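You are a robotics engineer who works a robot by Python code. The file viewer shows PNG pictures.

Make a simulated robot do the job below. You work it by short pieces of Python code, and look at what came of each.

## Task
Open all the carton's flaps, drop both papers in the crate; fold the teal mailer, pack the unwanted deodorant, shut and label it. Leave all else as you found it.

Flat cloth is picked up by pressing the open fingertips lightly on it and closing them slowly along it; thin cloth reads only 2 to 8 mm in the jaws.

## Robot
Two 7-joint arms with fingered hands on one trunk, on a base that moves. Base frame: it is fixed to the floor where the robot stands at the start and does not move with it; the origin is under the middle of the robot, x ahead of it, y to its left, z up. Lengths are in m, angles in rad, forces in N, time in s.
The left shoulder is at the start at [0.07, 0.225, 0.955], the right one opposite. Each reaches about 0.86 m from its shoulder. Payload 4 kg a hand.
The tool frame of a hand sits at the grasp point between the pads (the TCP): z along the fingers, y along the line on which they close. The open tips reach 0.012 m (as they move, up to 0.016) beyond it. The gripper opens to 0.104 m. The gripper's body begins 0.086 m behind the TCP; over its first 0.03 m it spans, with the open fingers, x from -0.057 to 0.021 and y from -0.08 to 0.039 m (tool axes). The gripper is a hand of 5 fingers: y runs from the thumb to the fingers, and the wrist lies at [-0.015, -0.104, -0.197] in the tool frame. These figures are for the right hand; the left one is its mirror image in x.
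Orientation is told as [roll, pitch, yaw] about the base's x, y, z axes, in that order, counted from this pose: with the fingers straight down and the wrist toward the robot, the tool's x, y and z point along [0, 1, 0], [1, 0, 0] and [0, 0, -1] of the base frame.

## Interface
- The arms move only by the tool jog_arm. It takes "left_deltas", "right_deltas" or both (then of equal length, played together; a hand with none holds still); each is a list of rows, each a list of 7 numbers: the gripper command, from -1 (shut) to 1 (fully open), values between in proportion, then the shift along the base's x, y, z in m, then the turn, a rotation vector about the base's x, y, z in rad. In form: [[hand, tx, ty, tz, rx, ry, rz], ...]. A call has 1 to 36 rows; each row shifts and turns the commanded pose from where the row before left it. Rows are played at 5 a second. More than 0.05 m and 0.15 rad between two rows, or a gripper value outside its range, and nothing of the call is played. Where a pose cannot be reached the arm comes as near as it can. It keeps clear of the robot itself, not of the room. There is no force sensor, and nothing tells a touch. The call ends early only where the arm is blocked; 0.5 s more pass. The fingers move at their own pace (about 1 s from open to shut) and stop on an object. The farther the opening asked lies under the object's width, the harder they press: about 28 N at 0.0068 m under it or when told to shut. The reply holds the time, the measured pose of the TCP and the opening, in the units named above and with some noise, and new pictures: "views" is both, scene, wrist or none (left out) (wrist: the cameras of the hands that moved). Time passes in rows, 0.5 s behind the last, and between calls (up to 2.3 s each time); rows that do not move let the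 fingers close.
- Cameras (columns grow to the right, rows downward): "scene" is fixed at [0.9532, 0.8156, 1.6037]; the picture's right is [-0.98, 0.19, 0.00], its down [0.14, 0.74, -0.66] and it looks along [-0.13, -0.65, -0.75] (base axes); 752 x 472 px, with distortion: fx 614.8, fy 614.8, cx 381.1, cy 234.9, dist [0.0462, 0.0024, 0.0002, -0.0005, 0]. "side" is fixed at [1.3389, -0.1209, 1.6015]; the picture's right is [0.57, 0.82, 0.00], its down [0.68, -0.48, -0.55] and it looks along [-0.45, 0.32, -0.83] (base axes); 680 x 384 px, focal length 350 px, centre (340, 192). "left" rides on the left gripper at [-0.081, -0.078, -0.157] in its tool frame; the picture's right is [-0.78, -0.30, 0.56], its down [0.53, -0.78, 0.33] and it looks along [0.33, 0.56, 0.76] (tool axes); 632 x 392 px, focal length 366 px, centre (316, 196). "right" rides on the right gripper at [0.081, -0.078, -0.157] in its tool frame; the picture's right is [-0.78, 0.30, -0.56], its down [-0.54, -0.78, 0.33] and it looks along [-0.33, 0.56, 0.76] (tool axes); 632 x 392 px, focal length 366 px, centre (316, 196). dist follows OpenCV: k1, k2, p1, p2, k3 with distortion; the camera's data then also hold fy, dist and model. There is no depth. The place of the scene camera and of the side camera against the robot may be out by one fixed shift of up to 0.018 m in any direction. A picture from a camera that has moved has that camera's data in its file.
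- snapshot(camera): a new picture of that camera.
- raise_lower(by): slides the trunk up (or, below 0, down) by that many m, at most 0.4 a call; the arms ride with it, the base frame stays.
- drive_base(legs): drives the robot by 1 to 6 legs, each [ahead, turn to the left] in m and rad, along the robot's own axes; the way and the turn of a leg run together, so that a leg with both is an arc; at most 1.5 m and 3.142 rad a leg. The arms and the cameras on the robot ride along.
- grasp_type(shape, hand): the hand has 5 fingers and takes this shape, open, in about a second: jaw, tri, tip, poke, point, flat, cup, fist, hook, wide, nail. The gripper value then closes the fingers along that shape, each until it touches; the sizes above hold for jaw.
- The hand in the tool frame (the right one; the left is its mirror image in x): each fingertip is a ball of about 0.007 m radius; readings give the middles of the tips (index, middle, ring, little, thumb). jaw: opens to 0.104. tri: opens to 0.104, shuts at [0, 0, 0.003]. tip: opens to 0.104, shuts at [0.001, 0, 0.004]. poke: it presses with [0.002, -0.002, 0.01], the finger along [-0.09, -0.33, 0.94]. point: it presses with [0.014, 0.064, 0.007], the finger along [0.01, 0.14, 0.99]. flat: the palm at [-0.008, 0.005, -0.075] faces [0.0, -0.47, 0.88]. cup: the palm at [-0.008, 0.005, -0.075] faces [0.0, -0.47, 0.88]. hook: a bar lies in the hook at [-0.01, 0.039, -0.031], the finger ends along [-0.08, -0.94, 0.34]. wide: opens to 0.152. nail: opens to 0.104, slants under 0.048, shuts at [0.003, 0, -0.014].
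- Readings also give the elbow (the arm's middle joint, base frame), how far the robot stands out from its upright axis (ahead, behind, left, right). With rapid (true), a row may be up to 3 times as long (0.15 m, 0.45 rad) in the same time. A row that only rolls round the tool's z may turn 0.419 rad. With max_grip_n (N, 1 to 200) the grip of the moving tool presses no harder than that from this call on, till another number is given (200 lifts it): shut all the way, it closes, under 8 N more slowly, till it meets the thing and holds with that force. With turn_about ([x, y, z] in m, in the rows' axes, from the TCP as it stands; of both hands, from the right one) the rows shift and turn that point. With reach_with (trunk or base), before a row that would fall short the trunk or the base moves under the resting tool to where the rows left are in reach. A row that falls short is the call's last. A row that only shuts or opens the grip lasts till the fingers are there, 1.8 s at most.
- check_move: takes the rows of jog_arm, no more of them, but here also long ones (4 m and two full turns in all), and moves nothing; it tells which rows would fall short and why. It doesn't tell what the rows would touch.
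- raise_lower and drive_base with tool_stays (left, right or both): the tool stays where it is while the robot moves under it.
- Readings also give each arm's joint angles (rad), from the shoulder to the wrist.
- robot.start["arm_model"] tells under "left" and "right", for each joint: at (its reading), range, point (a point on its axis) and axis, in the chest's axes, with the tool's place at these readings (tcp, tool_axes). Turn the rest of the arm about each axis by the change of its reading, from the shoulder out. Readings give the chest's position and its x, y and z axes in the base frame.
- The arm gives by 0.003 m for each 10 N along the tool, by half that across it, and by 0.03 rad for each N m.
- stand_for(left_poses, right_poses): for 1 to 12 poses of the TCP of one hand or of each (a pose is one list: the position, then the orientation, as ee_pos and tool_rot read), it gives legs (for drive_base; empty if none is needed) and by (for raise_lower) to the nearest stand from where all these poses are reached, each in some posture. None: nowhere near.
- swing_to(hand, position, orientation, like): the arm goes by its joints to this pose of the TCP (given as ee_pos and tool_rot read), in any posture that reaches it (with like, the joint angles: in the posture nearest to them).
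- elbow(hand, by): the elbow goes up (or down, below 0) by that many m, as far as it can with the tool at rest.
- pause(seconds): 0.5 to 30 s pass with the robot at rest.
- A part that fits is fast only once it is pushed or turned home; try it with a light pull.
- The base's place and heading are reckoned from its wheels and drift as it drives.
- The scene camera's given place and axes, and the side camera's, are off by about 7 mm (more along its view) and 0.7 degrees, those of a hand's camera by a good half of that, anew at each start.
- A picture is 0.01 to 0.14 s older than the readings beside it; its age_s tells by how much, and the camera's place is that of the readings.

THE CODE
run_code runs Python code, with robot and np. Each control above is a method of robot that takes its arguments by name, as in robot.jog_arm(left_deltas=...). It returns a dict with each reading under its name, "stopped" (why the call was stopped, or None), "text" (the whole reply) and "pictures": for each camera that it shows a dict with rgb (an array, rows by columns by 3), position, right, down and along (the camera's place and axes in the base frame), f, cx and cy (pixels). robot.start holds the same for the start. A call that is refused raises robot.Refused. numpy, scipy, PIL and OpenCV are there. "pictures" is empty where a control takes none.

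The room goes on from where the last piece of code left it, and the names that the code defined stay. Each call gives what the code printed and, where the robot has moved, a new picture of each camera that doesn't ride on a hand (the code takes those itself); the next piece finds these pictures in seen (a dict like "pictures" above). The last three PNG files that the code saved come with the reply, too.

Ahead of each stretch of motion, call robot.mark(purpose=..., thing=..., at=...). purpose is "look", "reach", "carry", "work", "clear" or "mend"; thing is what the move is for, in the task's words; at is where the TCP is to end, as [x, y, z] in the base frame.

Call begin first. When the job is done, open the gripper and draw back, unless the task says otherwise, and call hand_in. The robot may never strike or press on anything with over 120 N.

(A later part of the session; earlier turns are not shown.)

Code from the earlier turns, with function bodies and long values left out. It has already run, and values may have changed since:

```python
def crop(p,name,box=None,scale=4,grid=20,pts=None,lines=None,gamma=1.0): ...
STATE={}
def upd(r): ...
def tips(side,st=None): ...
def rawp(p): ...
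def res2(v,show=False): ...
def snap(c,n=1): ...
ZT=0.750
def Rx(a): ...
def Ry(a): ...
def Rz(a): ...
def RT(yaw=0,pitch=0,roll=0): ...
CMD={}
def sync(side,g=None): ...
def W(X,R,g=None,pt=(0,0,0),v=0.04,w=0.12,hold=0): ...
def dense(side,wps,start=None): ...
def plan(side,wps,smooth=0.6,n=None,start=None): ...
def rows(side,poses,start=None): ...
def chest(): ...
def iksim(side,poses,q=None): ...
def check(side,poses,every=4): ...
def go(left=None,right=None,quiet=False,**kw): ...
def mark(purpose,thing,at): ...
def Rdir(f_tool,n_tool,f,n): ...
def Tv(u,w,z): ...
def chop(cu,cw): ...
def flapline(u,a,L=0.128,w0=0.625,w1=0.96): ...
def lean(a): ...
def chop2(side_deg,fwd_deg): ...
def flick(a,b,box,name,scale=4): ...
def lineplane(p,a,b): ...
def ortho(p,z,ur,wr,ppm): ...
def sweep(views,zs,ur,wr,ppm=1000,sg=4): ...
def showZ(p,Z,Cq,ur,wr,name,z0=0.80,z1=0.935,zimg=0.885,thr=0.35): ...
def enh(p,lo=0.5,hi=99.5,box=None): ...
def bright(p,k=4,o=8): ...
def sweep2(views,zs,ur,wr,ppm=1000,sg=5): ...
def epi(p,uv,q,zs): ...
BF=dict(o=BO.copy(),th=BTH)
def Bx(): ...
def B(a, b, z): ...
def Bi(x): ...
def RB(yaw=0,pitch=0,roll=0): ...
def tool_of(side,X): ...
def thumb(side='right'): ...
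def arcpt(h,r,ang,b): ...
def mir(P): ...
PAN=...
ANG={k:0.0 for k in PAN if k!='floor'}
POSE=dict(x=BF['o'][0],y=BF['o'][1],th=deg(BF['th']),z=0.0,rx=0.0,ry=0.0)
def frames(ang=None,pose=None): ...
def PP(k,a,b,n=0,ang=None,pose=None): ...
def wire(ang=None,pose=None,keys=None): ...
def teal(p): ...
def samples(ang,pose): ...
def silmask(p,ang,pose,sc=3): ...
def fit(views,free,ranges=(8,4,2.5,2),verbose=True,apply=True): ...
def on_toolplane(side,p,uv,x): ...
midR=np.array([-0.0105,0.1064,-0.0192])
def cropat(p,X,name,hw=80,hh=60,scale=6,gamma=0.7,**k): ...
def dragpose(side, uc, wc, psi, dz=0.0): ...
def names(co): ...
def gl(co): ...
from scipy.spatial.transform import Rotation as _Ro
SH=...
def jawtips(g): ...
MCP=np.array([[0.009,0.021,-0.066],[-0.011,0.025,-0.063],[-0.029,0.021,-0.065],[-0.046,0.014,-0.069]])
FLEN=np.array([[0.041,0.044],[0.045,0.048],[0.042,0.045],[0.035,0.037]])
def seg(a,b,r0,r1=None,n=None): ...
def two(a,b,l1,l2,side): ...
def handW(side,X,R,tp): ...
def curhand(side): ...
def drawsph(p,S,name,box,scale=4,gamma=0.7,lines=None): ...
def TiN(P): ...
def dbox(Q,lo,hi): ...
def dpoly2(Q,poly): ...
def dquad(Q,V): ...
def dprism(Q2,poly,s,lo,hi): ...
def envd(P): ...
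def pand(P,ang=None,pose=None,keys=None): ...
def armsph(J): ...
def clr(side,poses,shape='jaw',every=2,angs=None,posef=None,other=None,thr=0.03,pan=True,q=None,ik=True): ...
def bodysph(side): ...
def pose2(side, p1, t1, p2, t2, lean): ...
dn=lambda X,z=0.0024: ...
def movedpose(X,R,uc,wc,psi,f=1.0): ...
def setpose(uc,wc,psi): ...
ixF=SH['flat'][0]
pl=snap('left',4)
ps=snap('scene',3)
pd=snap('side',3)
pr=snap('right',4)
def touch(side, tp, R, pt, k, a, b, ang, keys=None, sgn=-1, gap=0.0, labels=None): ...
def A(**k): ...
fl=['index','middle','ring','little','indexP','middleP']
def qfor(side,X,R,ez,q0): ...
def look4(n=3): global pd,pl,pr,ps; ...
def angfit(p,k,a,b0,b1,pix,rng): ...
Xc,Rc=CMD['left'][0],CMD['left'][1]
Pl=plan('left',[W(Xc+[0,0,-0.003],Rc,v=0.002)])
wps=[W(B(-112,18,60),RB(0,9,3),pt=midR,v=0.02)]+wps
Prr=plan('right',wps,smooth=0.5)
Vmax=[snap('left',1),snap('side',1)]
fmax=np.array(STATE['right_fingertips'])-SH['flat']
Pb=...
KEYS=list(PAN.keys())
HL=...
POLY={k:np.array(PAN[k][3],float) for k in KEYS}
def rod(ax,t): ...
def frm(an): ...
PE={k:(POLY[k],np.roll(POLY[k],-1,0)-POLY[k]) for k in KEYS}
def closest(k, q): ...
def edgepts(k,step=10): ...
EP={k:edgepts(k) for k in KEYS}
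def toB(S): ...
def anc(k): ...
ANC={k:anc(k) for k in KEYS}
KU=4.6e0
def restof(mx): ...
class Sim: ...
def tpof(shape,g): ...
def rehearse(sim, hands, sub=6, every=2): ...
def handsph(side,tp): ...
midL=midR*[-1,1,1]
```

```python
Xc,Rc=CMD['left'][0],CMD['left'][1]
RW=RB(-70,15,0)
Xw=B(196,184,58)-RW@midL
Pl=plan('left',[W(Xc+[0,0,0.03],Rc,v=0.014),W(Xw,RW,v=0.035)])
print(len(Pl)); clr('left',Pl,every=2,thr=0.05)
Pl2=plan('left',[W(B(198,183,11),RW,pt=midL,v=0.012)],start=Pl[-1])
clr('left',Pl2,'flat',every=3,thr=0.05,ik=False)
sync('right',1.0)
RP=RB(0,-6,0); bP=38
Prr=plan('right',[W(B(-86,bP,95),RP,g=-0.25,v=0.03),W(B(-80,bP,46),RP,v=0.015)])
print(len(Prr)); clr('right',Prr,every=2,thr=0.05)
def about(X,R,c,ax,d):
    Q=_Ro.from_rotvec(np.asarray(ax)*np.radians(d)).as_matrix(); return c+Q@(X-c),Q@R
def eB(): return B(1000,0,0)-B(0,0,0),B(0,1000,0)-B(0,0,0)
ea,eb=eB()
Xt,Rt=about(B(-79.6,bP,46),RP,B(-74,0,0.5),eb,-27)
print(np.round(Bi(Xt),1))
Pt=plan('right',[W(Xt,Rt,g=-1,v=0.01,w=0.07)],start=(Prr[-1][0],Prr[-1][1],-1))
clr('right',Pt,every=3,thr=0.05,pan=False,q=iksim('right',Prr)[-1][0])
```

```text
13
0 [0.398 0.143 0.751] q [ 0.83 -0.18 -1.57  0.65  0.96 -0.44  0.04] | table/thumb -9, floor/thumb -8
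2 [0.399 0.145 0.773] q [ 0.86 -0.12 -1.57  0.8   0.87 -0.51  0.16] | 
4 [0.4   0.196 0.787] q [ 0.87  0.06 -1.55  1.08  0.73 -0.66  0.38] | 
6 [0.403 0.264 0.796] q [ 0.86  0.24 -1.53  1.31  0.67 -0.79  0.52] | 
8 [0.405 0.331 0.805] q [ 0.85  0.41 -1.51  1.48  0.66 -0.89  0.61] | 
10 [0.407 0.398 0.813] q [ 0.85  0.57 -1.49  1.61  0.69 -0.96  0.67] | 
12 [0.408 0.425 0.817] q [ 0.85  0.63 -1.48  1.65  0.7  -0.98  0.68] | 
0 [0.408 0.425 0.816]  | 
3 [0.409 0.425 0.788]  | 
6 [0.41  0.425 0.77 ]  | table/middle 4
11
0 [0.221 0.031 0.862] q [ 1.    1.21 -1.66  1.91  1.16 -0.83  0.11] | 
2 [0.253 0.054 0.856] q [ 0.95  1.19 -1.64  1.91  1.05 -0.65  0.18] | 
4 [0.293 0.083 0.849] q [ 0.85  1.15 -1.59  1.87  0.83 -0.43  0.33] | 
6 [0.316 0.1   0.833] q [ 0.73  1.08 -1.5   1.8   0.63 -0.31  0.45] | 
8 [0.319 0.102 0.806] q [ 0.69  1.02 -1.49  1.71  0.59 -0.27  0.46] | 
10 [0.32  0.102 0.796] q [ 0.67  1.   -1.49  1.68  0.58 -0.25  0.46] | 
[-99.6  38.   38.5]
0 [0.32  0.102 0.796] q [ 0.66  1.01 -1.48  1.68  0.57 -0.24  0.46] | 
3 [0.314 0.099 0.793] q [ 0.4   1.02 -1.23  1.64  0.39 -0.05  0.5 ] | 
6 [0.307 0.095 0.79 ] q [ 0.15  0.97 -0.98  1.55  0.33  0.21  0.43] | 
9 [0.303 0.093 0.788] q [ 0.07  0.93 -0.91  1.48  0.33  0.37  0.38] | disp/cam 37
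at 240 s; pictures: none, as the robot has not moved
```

```python
mark('reach','teal mailer front wall',Prr[-1][0])
r=robot.grasp_type(shape='jaw',hand='right'); upd(r)
sync('right',1.0)
Prr=plan('right',[W(B(-86,bP,95),RP,g=-0.25,v=0.026),W(B(-80,bP,46),RP,v=0.013)])
r=go(left=Pl,right=Prr)
mark('reach','teal mailer lid',Pl2[-1][0])
r=robot.grasp_type(shape='flat',hand='left'); upd(r)
sync('left',1.0)
Pl2=plan('left',[W(B(198,183,12),RW,pt=midL,v=0.012)])
Pc=[(CMD['right'][0],CMD['right'][1],g_) for g_ in (-0.5,-0.75,-1,-1,-1)]
r=go(left=Pl2,right=Pc,max_grip_n=200)
look4(2)
fit([ps,pd,pl,pr],['x','y','th','F'],ranges=(5,3,2))
print('tips B L',np.round([Bi(t) for t in tips('left')],1));print('tips B R',np.round([Bi(t) for t in tips('right')],1))
crop(pl,'a2.png',None,2,50,gamma=0.7,lines=wire())
crop(pr,'a3.png',None,2,50,gamma=0.7,lines=wire())
```

```text
left at T [0.4078 0.4261 0.818 ] err mm [-0.6  0.9  1. ] rot err [-0.001  0.003 -0.   ] gap 0.0962 elbow [0.288 0.754 1.126] q [0.836, 0.641, -1.461, 1.674, 0.698, -0.997, 0.679]
right at T [0.319  0.1024 0.796 ] err mm [-1.4 -0.2  0. ] rot err [-0.001 -0.001 -0.003] gap 0.038 elbow [ 0.004 -0.104  1.159] q [0.641, 1.011, -1.45, 1.702, 0.565, -0.271, 0.457]
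t 244.3 chest z 1.311
left at T [0.411  0.4244 0.7701] err mm [ 0.9 -0.5 -0.9] rot err [-0.001  0.003 -0.   ] gap 0.0 elbow [0.282 0.735 1.105] q [0.775, 0.579, -1.473, 1.522, 0.66, -0.895, 0.649]
right at T [0.3188 0.1028 0.7957] err mm [-1.7  0.1 -0.3] rot err [-0.001 -0.001 -0.001] gap 0.0001 elbow [ 0.004 -0.104  1.159] q [0.641, 1.011, -1.452, 1.702, 0.565, -0.269, 0.456]
t 247.2 chest z 1.311
n {'F': 73, 'FL': 17, 'FR': 19, 'KL': 38, 'KR': 36, 'R1': 1, 'R3': 72, 'lid': 10, 'DL': 68, 'DR': 70, 'tuck': 118, 'L1': 9, 'L3': 51, 'floor': 24} med res 0.38
{'x': 0.9515, 'y': -0.0847, 'th': 42.1, 'F': 81.0} centre T [0.407  0.1023 0.    ]
tips B L [[168.9 193.6  19.7]
 [193.1 194.5  11.1]
 [210.3 209.4  18. ]
 [222.3 236.8  33.2]
 [131.1 211.6  51.4]]
tips B R [[-76.5  45.2  40.5]
 [-74.6  28.3  42. ]
 [-75.5  10.3  46.4]
 [-77.1  -4.7  58.7]
 [-88.   38.9  42.4]]
at 247 s; pictures: scene, side, a2.png, a3.png
```

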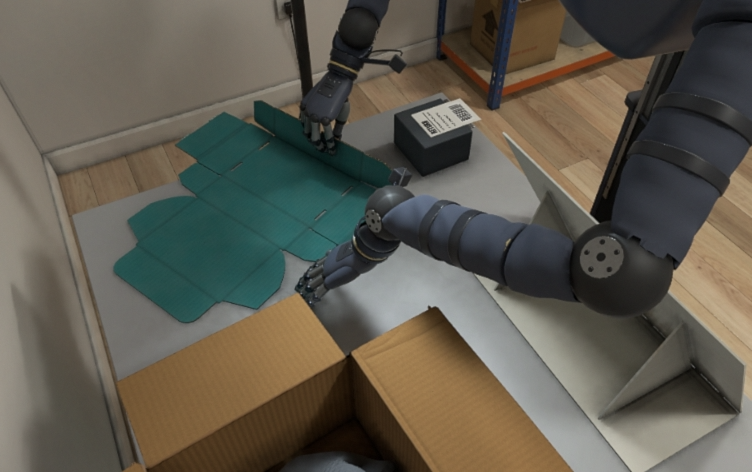

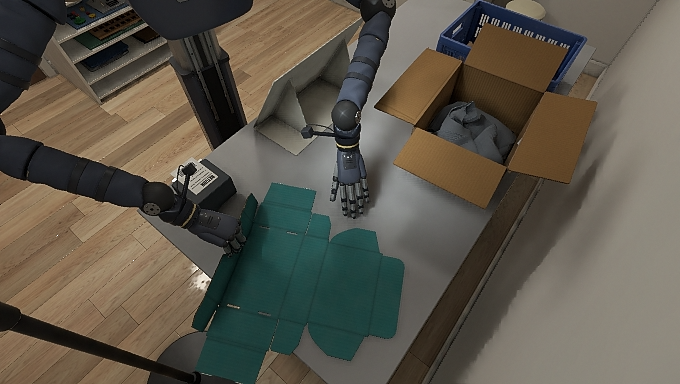

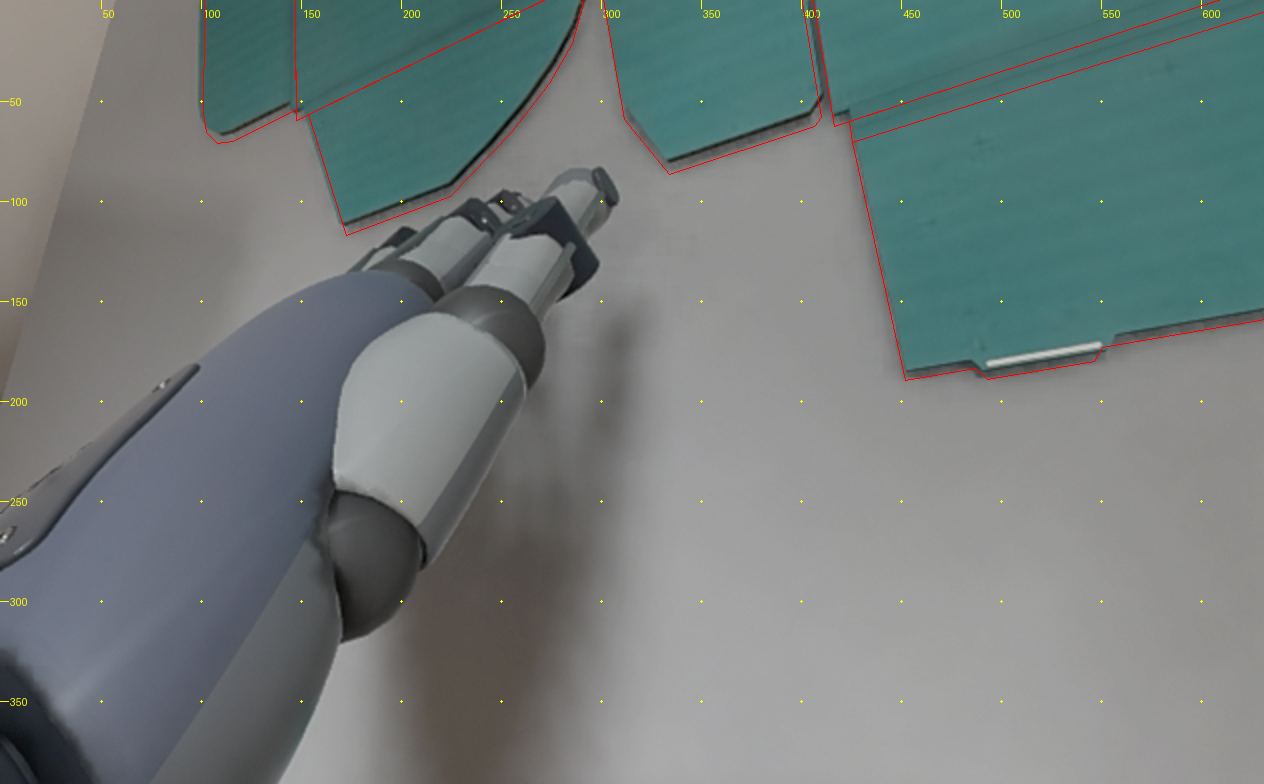

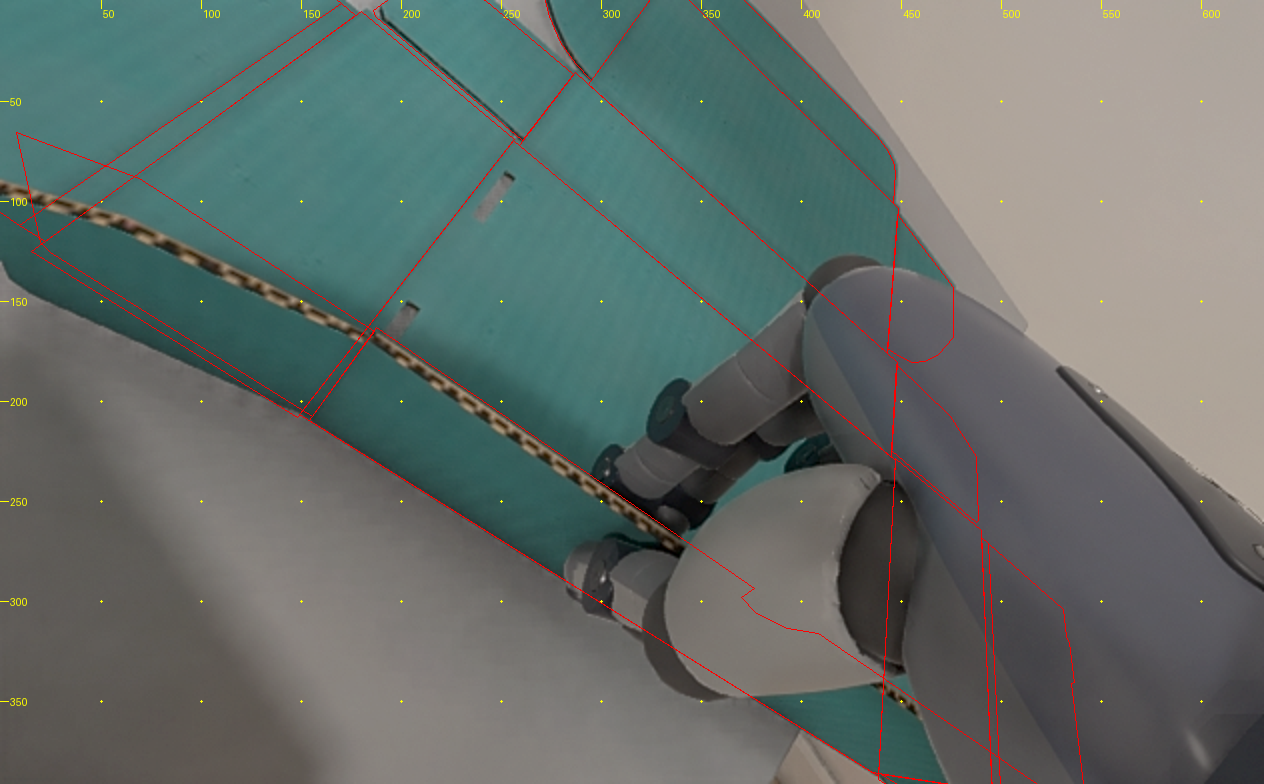

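```python
ea,eb=eB()
Xg,Rg=CMD['right'][0].copy(),CMD['right'][1].copy()
Xt,Rt=about(Xg,Rg,B(-75.5,bP,0.5),eb,-27)
Pt=plan('right',[W(*about(Xg,Rg,B(-75.5,bP,0.5),eb,-13),g=-1,v=0.01,w=0.07),W(Xt,Rt,g=-1,v=0.01,w=0.07)])
mark('work','teal mailer, tip it up',Xt)
r=go(right=Pt)
look4(2)
crop(pl,'a2.png',None,2,50,gamma=0.7,lines=wire())
crop(pr,'a3.png',None,2,50,gamma=0.7,lines=wire())
```

```text
right at T [0.3005 0.0952 0.7888] err mm [-2.   1.3 -1. ] rot err [0.001 0.003 0.003] gap 0.0001 elbow [-0.097 -0.065  1.097] q [-0.014, 0.913, -0.794, 1.524, 0.209, 0.335, 0.433]
t 249.5 chest z 1.3106
at 250 s; pictures: scene, side, a2.png, a3.png
```

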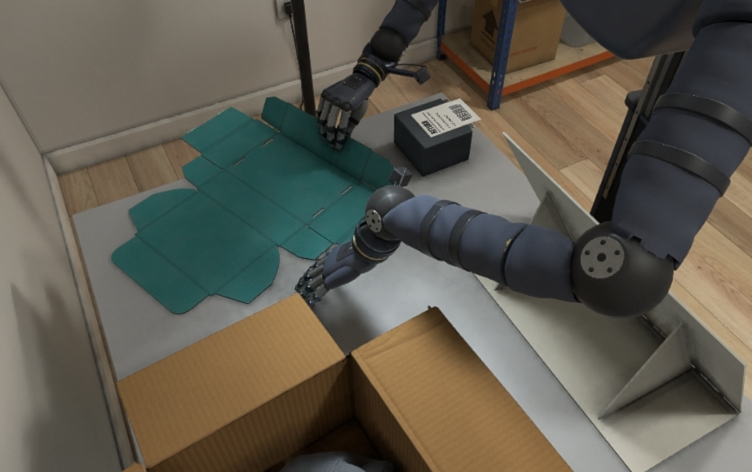

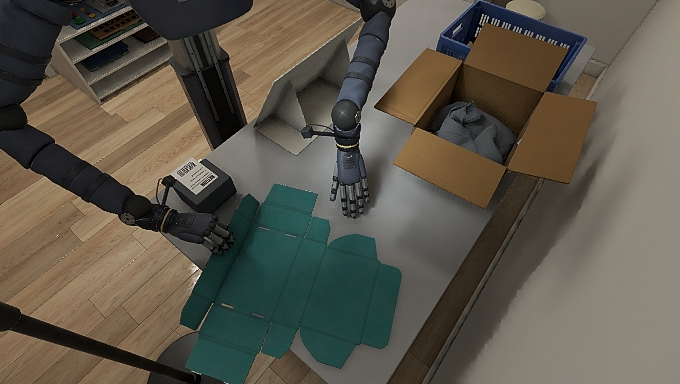

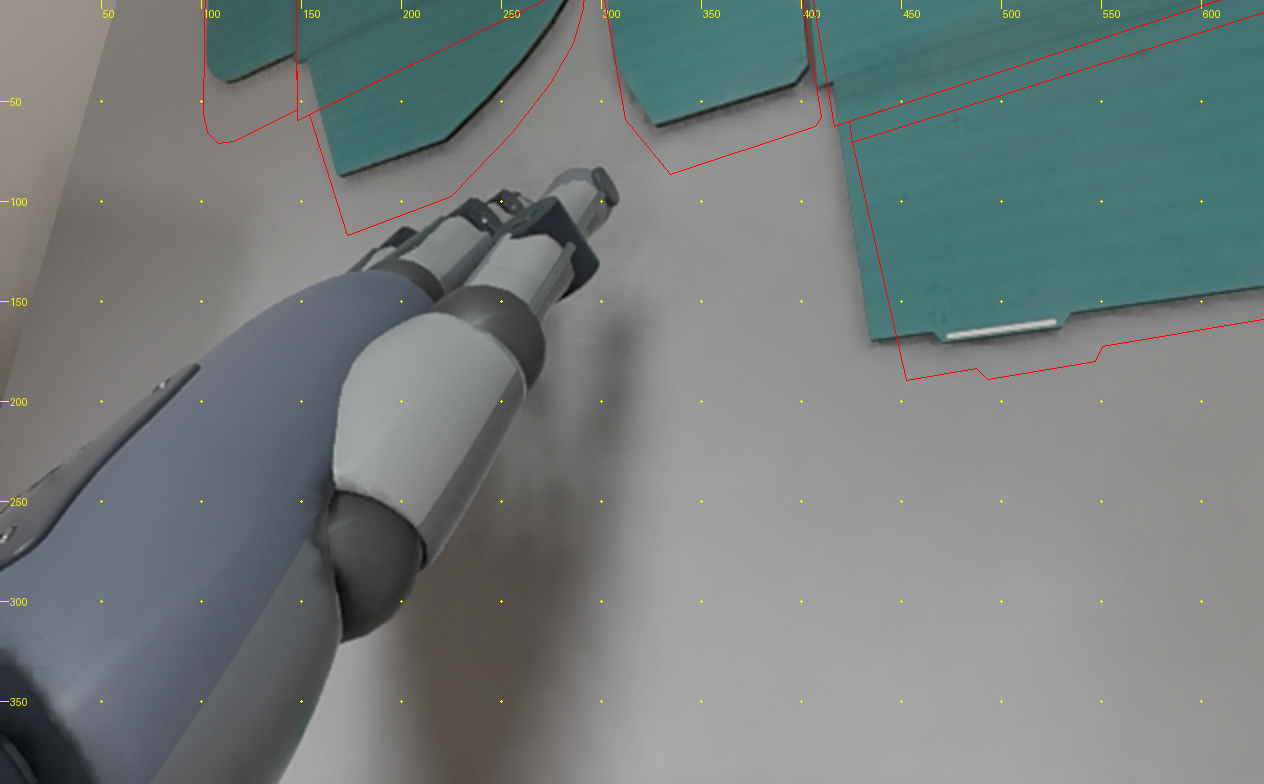

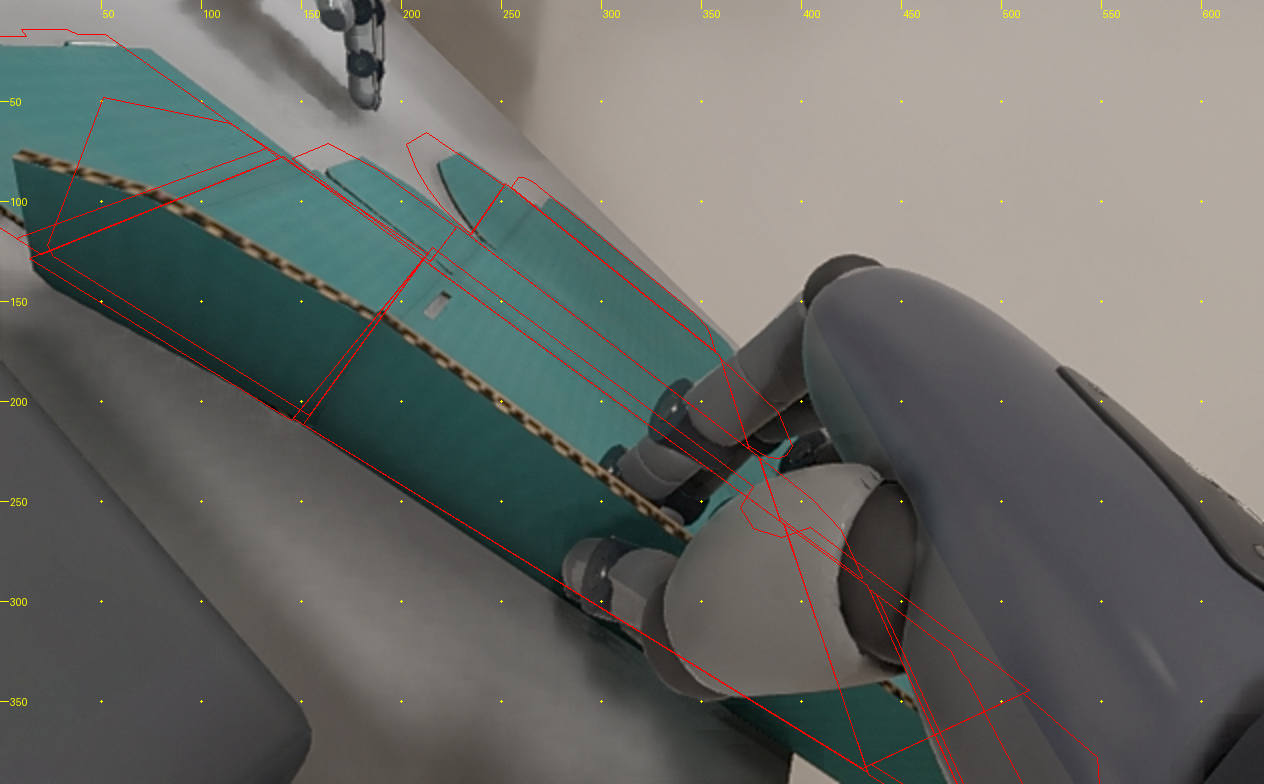

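```python
ANG.update(F=57,FL=-10,FR=-10)
fit([ps,pd,pl,pr],['x','y','th','F'],ranges=(14,8,4,2))
fit([ps,pd,pl,pr],['x','y','th','F','FL','FR'],ranges=(4,2))
p_flat=dict(POSE); a_flat=dict(ANG)
fit([ps,pd,pl,pr],['x','y','th','z','ry','F','K'],ranges=(4,3,2))
print(POSE,ANG)
crop(pl,'a2.png',None,2,50,gamma=0.7,lines=wire())
crop(pr,'a3.png',None,2,50,gamma=0.7,lines=wire())
crop(pd,'a1.png',(150,160,430,384),4,50,lines=wire(),gamma=0.7)
```

```text
n {'F': 84, 'FL': 30, 'FR': 43, 'KL': 47, 'KR': 36, 'R1': 9, 'L3': 56, 'R3': 71, 'lid': 7, 'DL': 87, 'DR': 62, 'tuck': 121, 'L1': 10, 'floor': 27} med res 0.35
{'x': 0.9487, 'y': -0.0932, 'th': 38.6, 'F': 61.9} centre T [0.4019 0.0949 0.    ]
n {'F': 85, 'FL': 36, 'FR': 44, 'KL': 47, 'KR': 36, 'R1': 10, 'R3': 71, 'lid': 7, 'DL': 87, 'DR': 62, 'tuck': 122, 'L1': 9, 'L3': 58, 'floor': 27} med res 0.34
{'x': 0.9488, 'y': -0.0935, 'th': 38.7, 'F': 61.7, 'FL': -6.8, 'FR': -10.8} centre T [0.4019 0.0946 0.    ]
n {'F': 80, 'FL': 36, 'FR': 41, 'KL': 61, 'KR': 36, 'R1': 10, 'L3': 78, 'R3': 68, 'lid': 8, 'DL': 97, 'DR': 61, 'tuck': 123, 'K': 1, 'L1': 8, 'floor': 27} med res 0.36
{'x': 0.9491, 'y': -0.0939, 'th': 38.8, 'z': 0.0013, 'ry': -0.7, 'F': 62.8, 'K': -0.8} centre T [0.4021 0.0942 0.    ]
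{'x': np.float64(0.9490908319636456), 'y': np.float64(-0.0938544360980846), 'th': np.float64(38.79408333179339), 'z': np.float64(0.0013256082288064567), 'rx': 0.0, 'ry': np.float64(-0.7058972574203883)} {'F': np.float64(62.82226019745764), 'K': np.float64(-0.8230677648280228), 'FL': np.float64(-6.751295958525327), 'FR': np.float64(-10.763566554707477), 'KL': 0.0, 'KR': 0.0, 'L1': 0.0, 'R1': 0.0, 'L2': 0.0, 'R2': 0.0, 'L3': 0.0, 'R3': 0.0, 'lid': 0.0, 'DL': 0.0, 'DR': 0.0, 'tuck': 0.0}
at 250 s; pictures: a2.png, a3.png, a1.png
```

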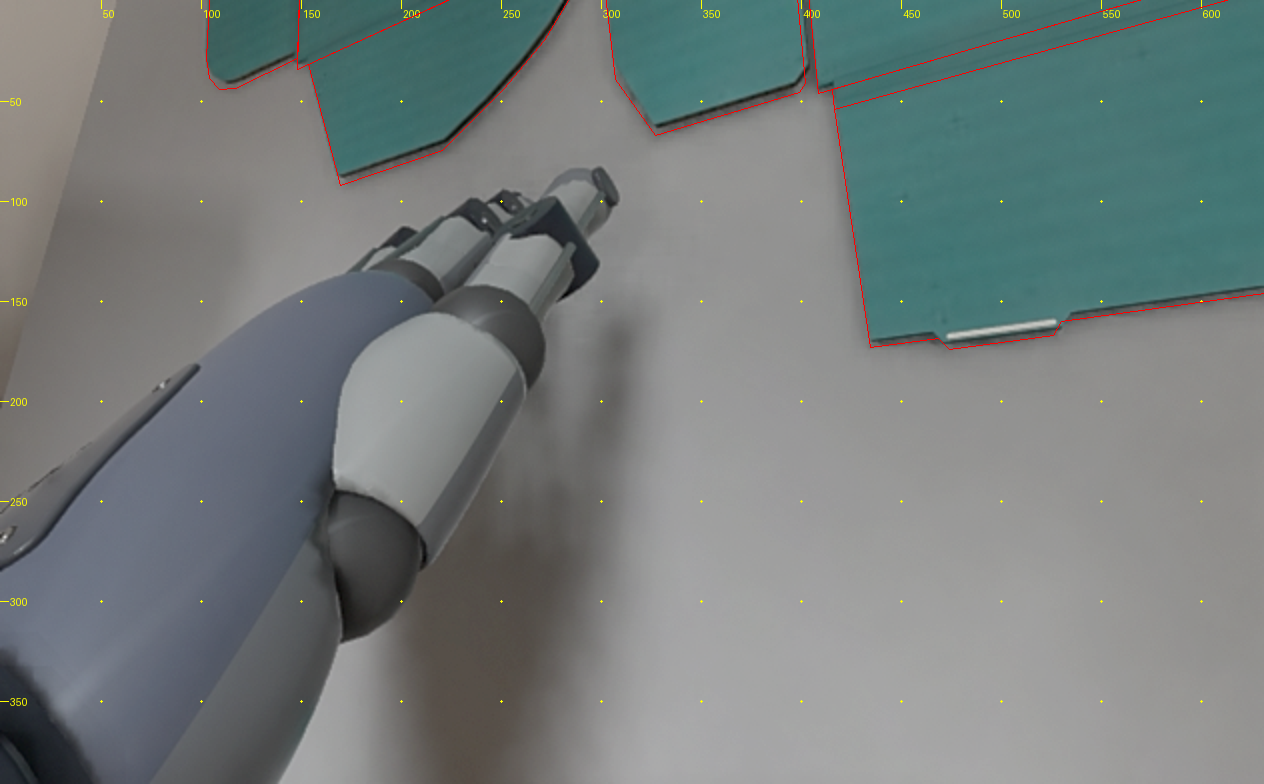

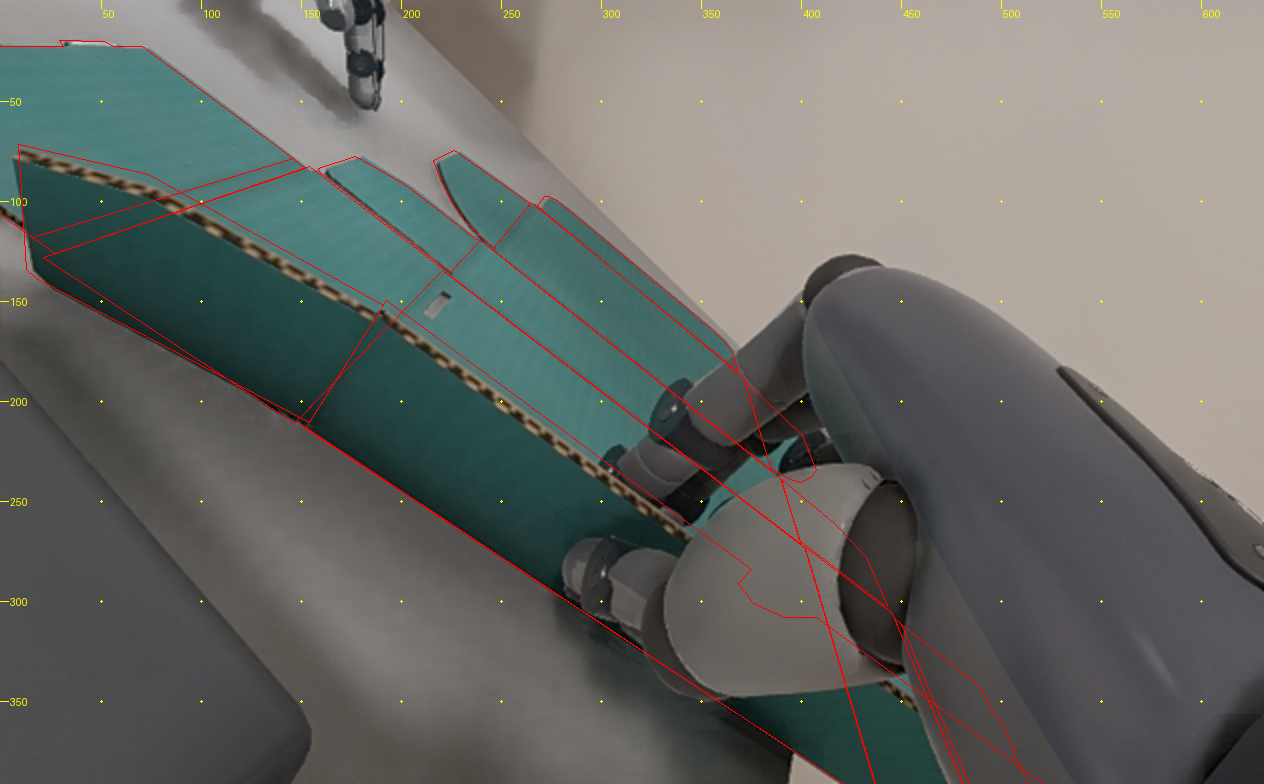

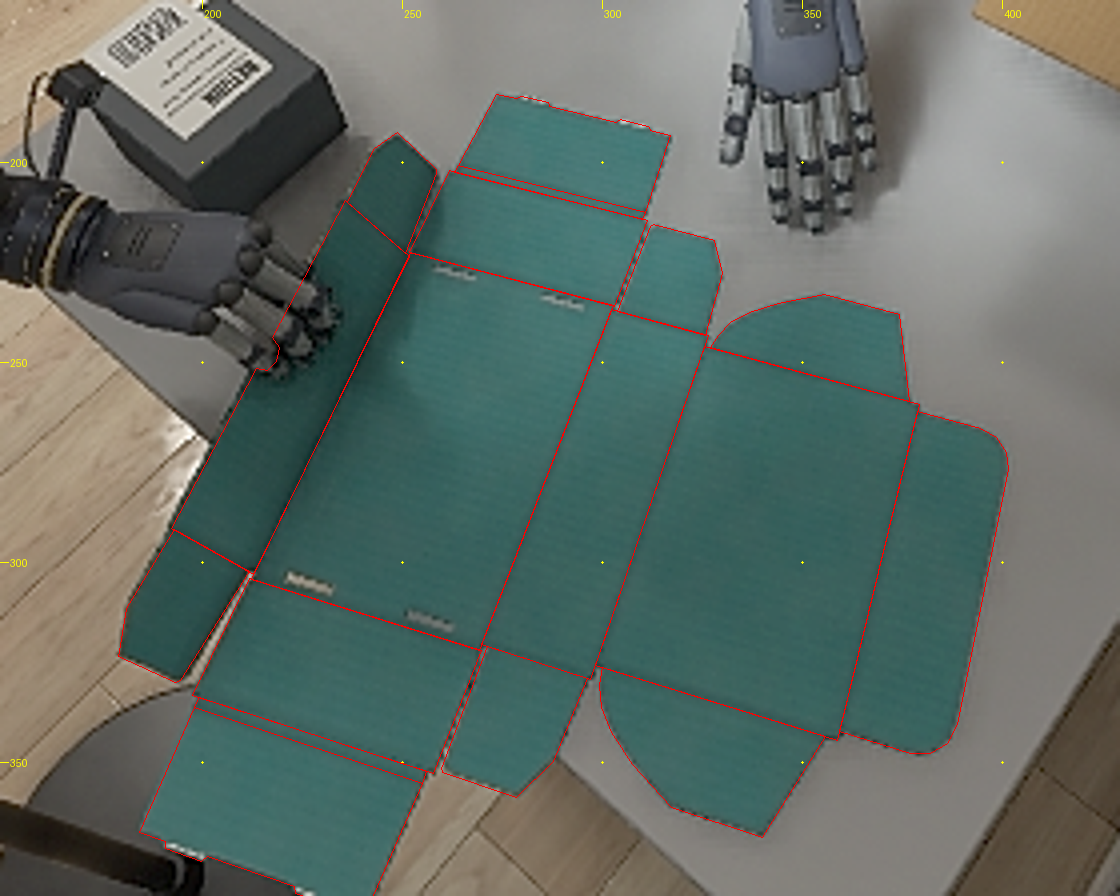

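```python
POSE.update(p_flat); ANG.update(a_flat); ANG['K']=0; POSE.update(z=0.0,ry=0.0)
BF['o']=np.array([POSE['x'],POSE['y'],ZT]); BF['th']=np.radians(POSE['th'])
print('tips B L',np.round([Bi(t) for t in tips('left')],1));print('tips B R',np.round([Bi(t) for t in tips('right')],1))
Xc,Rc=CMD['right'][0].copy(),CMD['right'][1].copy()
ea,eb=eB()
def liftpose(un,tilt):
    X,R=about(Xc,Rc,B(-75.5,bP,0.5),eb,un)
    return about(X,R,B(348,0,0),eb,tilt)
wps=[W(*liftpose(12,1.5),g=-1,v=0.02,w=0.1),W(*liftpose(20,8),v=0.025,w=0.1),W(*liftpose(20,18.5),v=0.022,w=0.1)]
Pt=plan('right',wps); print(len(Pt),np.round(Bi(Pt[-1][0])))
clr('right',Pt,every=3,thr=0.05,pan=False,other=bodysph('left'))
mark('work','teal mailer, lift its front',Pt[-1][0])
r=go(right=Pt)
look4(2)
crop(pl,'a2.png',None,2,50,gamma=0.7)
crop(pr,'a3.png',None,2,50,gamma=0.7)
```

```text
tips B L [[164.6 208.7  20.1]
 [188.7 211.1  11.6]
 [205.1 226.9  18.5]
 [215.3 255.1  33.7]
 [125.8 224.5  51.9]]
tips B R [[-88.7  44.8  37.6]
 [-87.1  29.6  37.1]
 [-89.5  12.   40. ]
 [-96.1  -4.   50.5]
 [-99.9  38.8  32. ]]
11 [-43.  36. 177.]
0 [0.303 0.094 0.791] q [ 0.    0.92 -0.8   1.53  0.21  0.31  0.44] | disp/cam 39
3 [0.313 0.098 0.812] q [ 0.38  1.06 -1.2   1.72  0.26 -0.06  0.65] | 
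6 [0.33  0.105 0.869] q [ 1.06  1.08 -1.77  1.87  0.77 -0.38  0.51] | 
9 [0.348 0.112 0.924] q [ 1.3   1.03 -1.83  1.91  1.09 -0.62  0.37] | 
10 [0.349 0.112 0.927] q [ 1.31  1.03 -1.83  1.91  1.11 -0.63  0.37] | 
right at T [0.3467 0.1135 0.9254] err mm [-2.3  0.6 -1.1] rot err [ 0.004 -0.    -0.004] gap 0.0001 elbow [ 0.058 -0.123  1.254] q [1.244, 1.04, -1.758, 1.909, 1.086, -0.648, 0.363]
t 252.0 chest z 1.3139
at 252 s; pictures: scene, side, a2.png, a3.png
```

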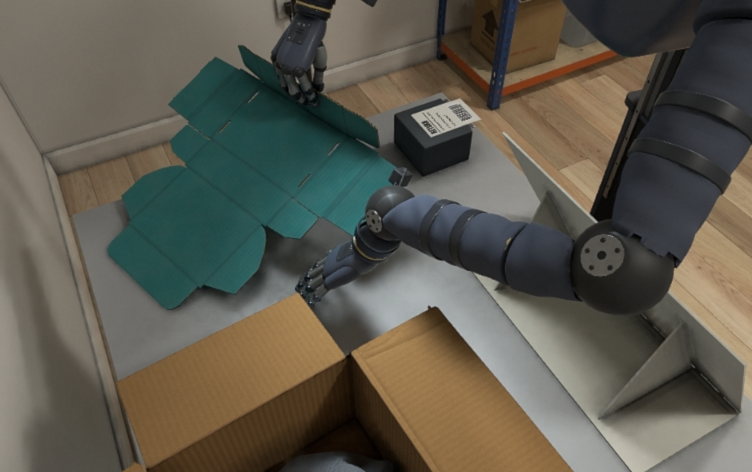

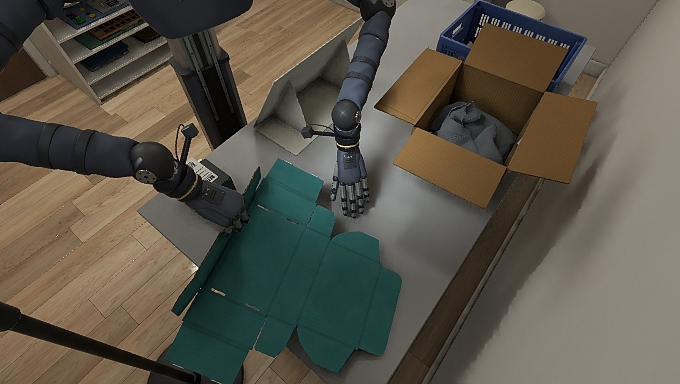

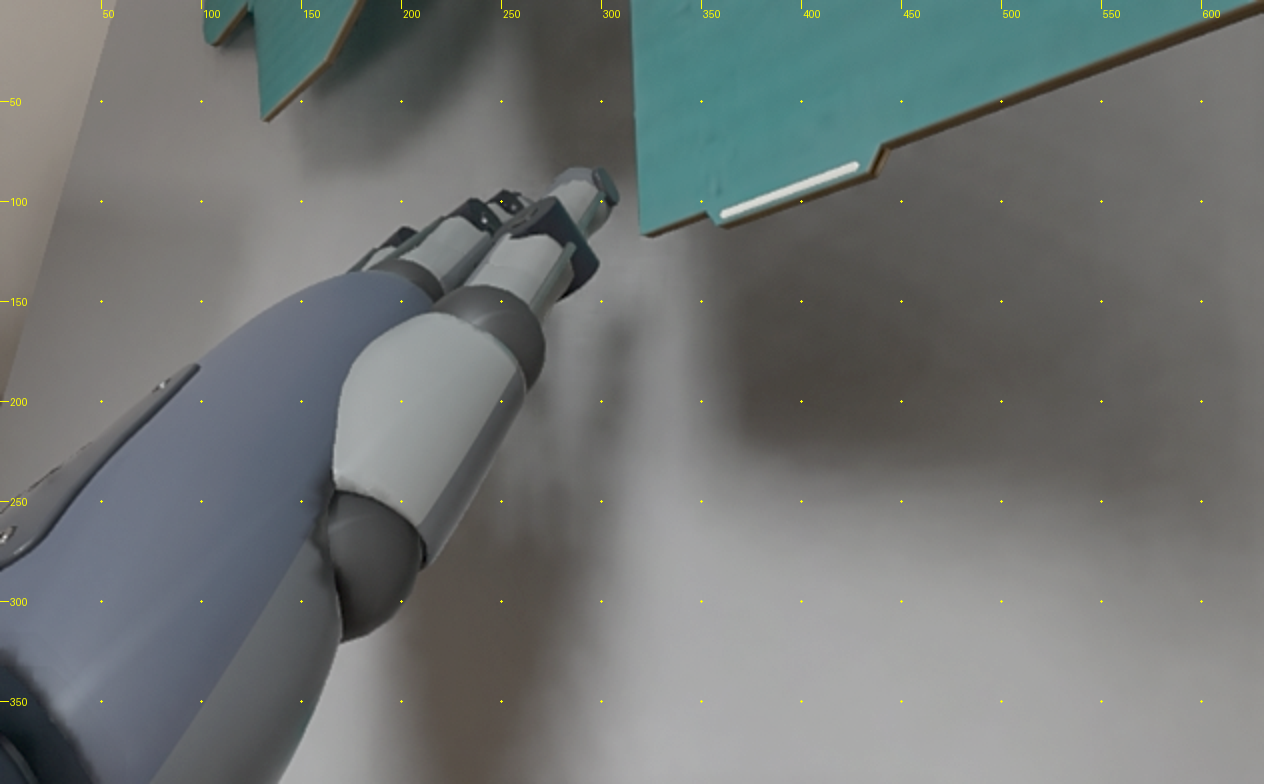

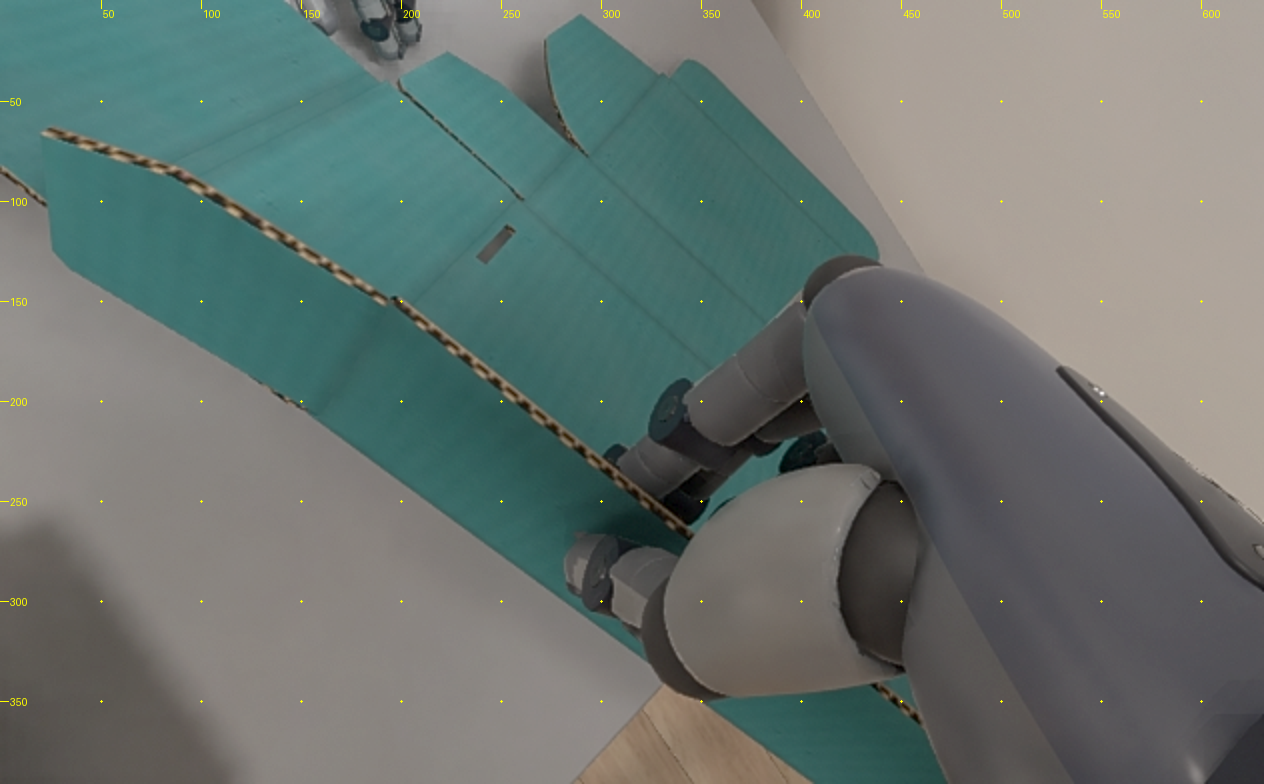

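```python
BFs=dict(BF)
c_,_=about(B(0,0,0),np.eye(3),B(348,0,0),eb,18.5)
POSE.update(x=c_[0],y=c_[1],z=c_[2]-ZT,ry=19.0,rx=0.0); ANG.update(F=82,K=2,lid=2)
look4(3)
fit([ps,pd,pl,pr],['x','y','th','z','ry','rx','F','K'],ranges=(12,8,4,2))
fit([ps,pd,pl,pr],['x','y','th','z','ry','rx','F','K','lid','FL','FR'],ranges=(4,3,2))
crop(pl,'a2.png',None,2,50,gamma=0.7,lines=wire())
crop(pr,'a3.png',None,2,50,gamma=0.7,lines=wire())
crop(pd,'a1.png',(150,140,430,384),4,50,lines=wire(),gamma=0.7)
for k,a_,b_ in [('floor',-74,0),('floor',-74,113),('floor',-74,-113),('K',142,113),('KL',124,183),('DL',163,137),('DL',180,149),('DL',208,164),('DL',260,164),('tuck',350,78),('tuck',350,-78),('L3',68,257)]: print(k,a_,b_,np.round(Bi(PP(k,a_,b_)),1))
print('tips B L',np.round([Bi(t) for t in tips('left')],1))
```

```text
n {'F': 72, 'K': 1, 'FL': 46, 'FR': 40, 'KL': 46, 'KR': 36, 'L1': 8, 'R1': 14, 'L3': 80, 'R3': 68, 'lid': 7, 'DL': 94, 'DR': 59, 'tuck': 127, 'floor': 28} med res 0.39
{'x': 0.9638, 'y': -0.0867, 'th': 36.3, 'z': 0.1059, 'ry': 19.2, 'rx': 0.6, 'F': 80.7, 'K': 0.8} centre T [0.4182 0.0968 0.    ]
n {'F': 71, 'K': 1, 'FL': 47, 'FR': 39, 'KL': 46, 'KR': 36, 'L1': 10, 'R1': 13, 'L3': 83, 'R3': 68, 'lid': 7, 'DL': 96, 'DR': 59, 'tuck': 127, 'floor': 29} med res 0.38
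{'x': 0.9637, 'y': -0.0869, 'th': 36.4, 'z': 0.1058, 'ry': 19.5, 'rx': 0.6, 'F': 80.5, 'K': 2.1, 'lid': 0.7, 'FL': -7.0, 'FR': -10.3} centre T [0.4181 0.0966 0.    ]
floor -74 0 [-69.7  -0.  131.7]
floor -74 113 [-69.3 113.  132.9]
floor -74 -113 [ -70.1 -113.   130.6]
K 142 113 [135. 113.  63.]
KL 124 183 [118.1 183.   69.1]
DL 163 137 [155.2 137.   57.2]
DL 180 149 [171.5 148.9  52.5]
DL 208 164 [198.4 163.9  44.6]
DL 260 164 [248.2 163.9  29.6]
tuck 350 78 [334.1  77.9   2.9]
tuck 350 -78 [333.6 -78.1   1.4]
L3 68 257 [ 65.  257.   86.9]
tips B L [[140.1 219.2  20.3]
 [164.1 222.5  11.8]
 [179.8 238.9  18.7]
 [188.9 267.5  33.9]
 [100.7 233.3  52.1]]
at 252 s; pictures: a2.png, a3.png, a1.png
```

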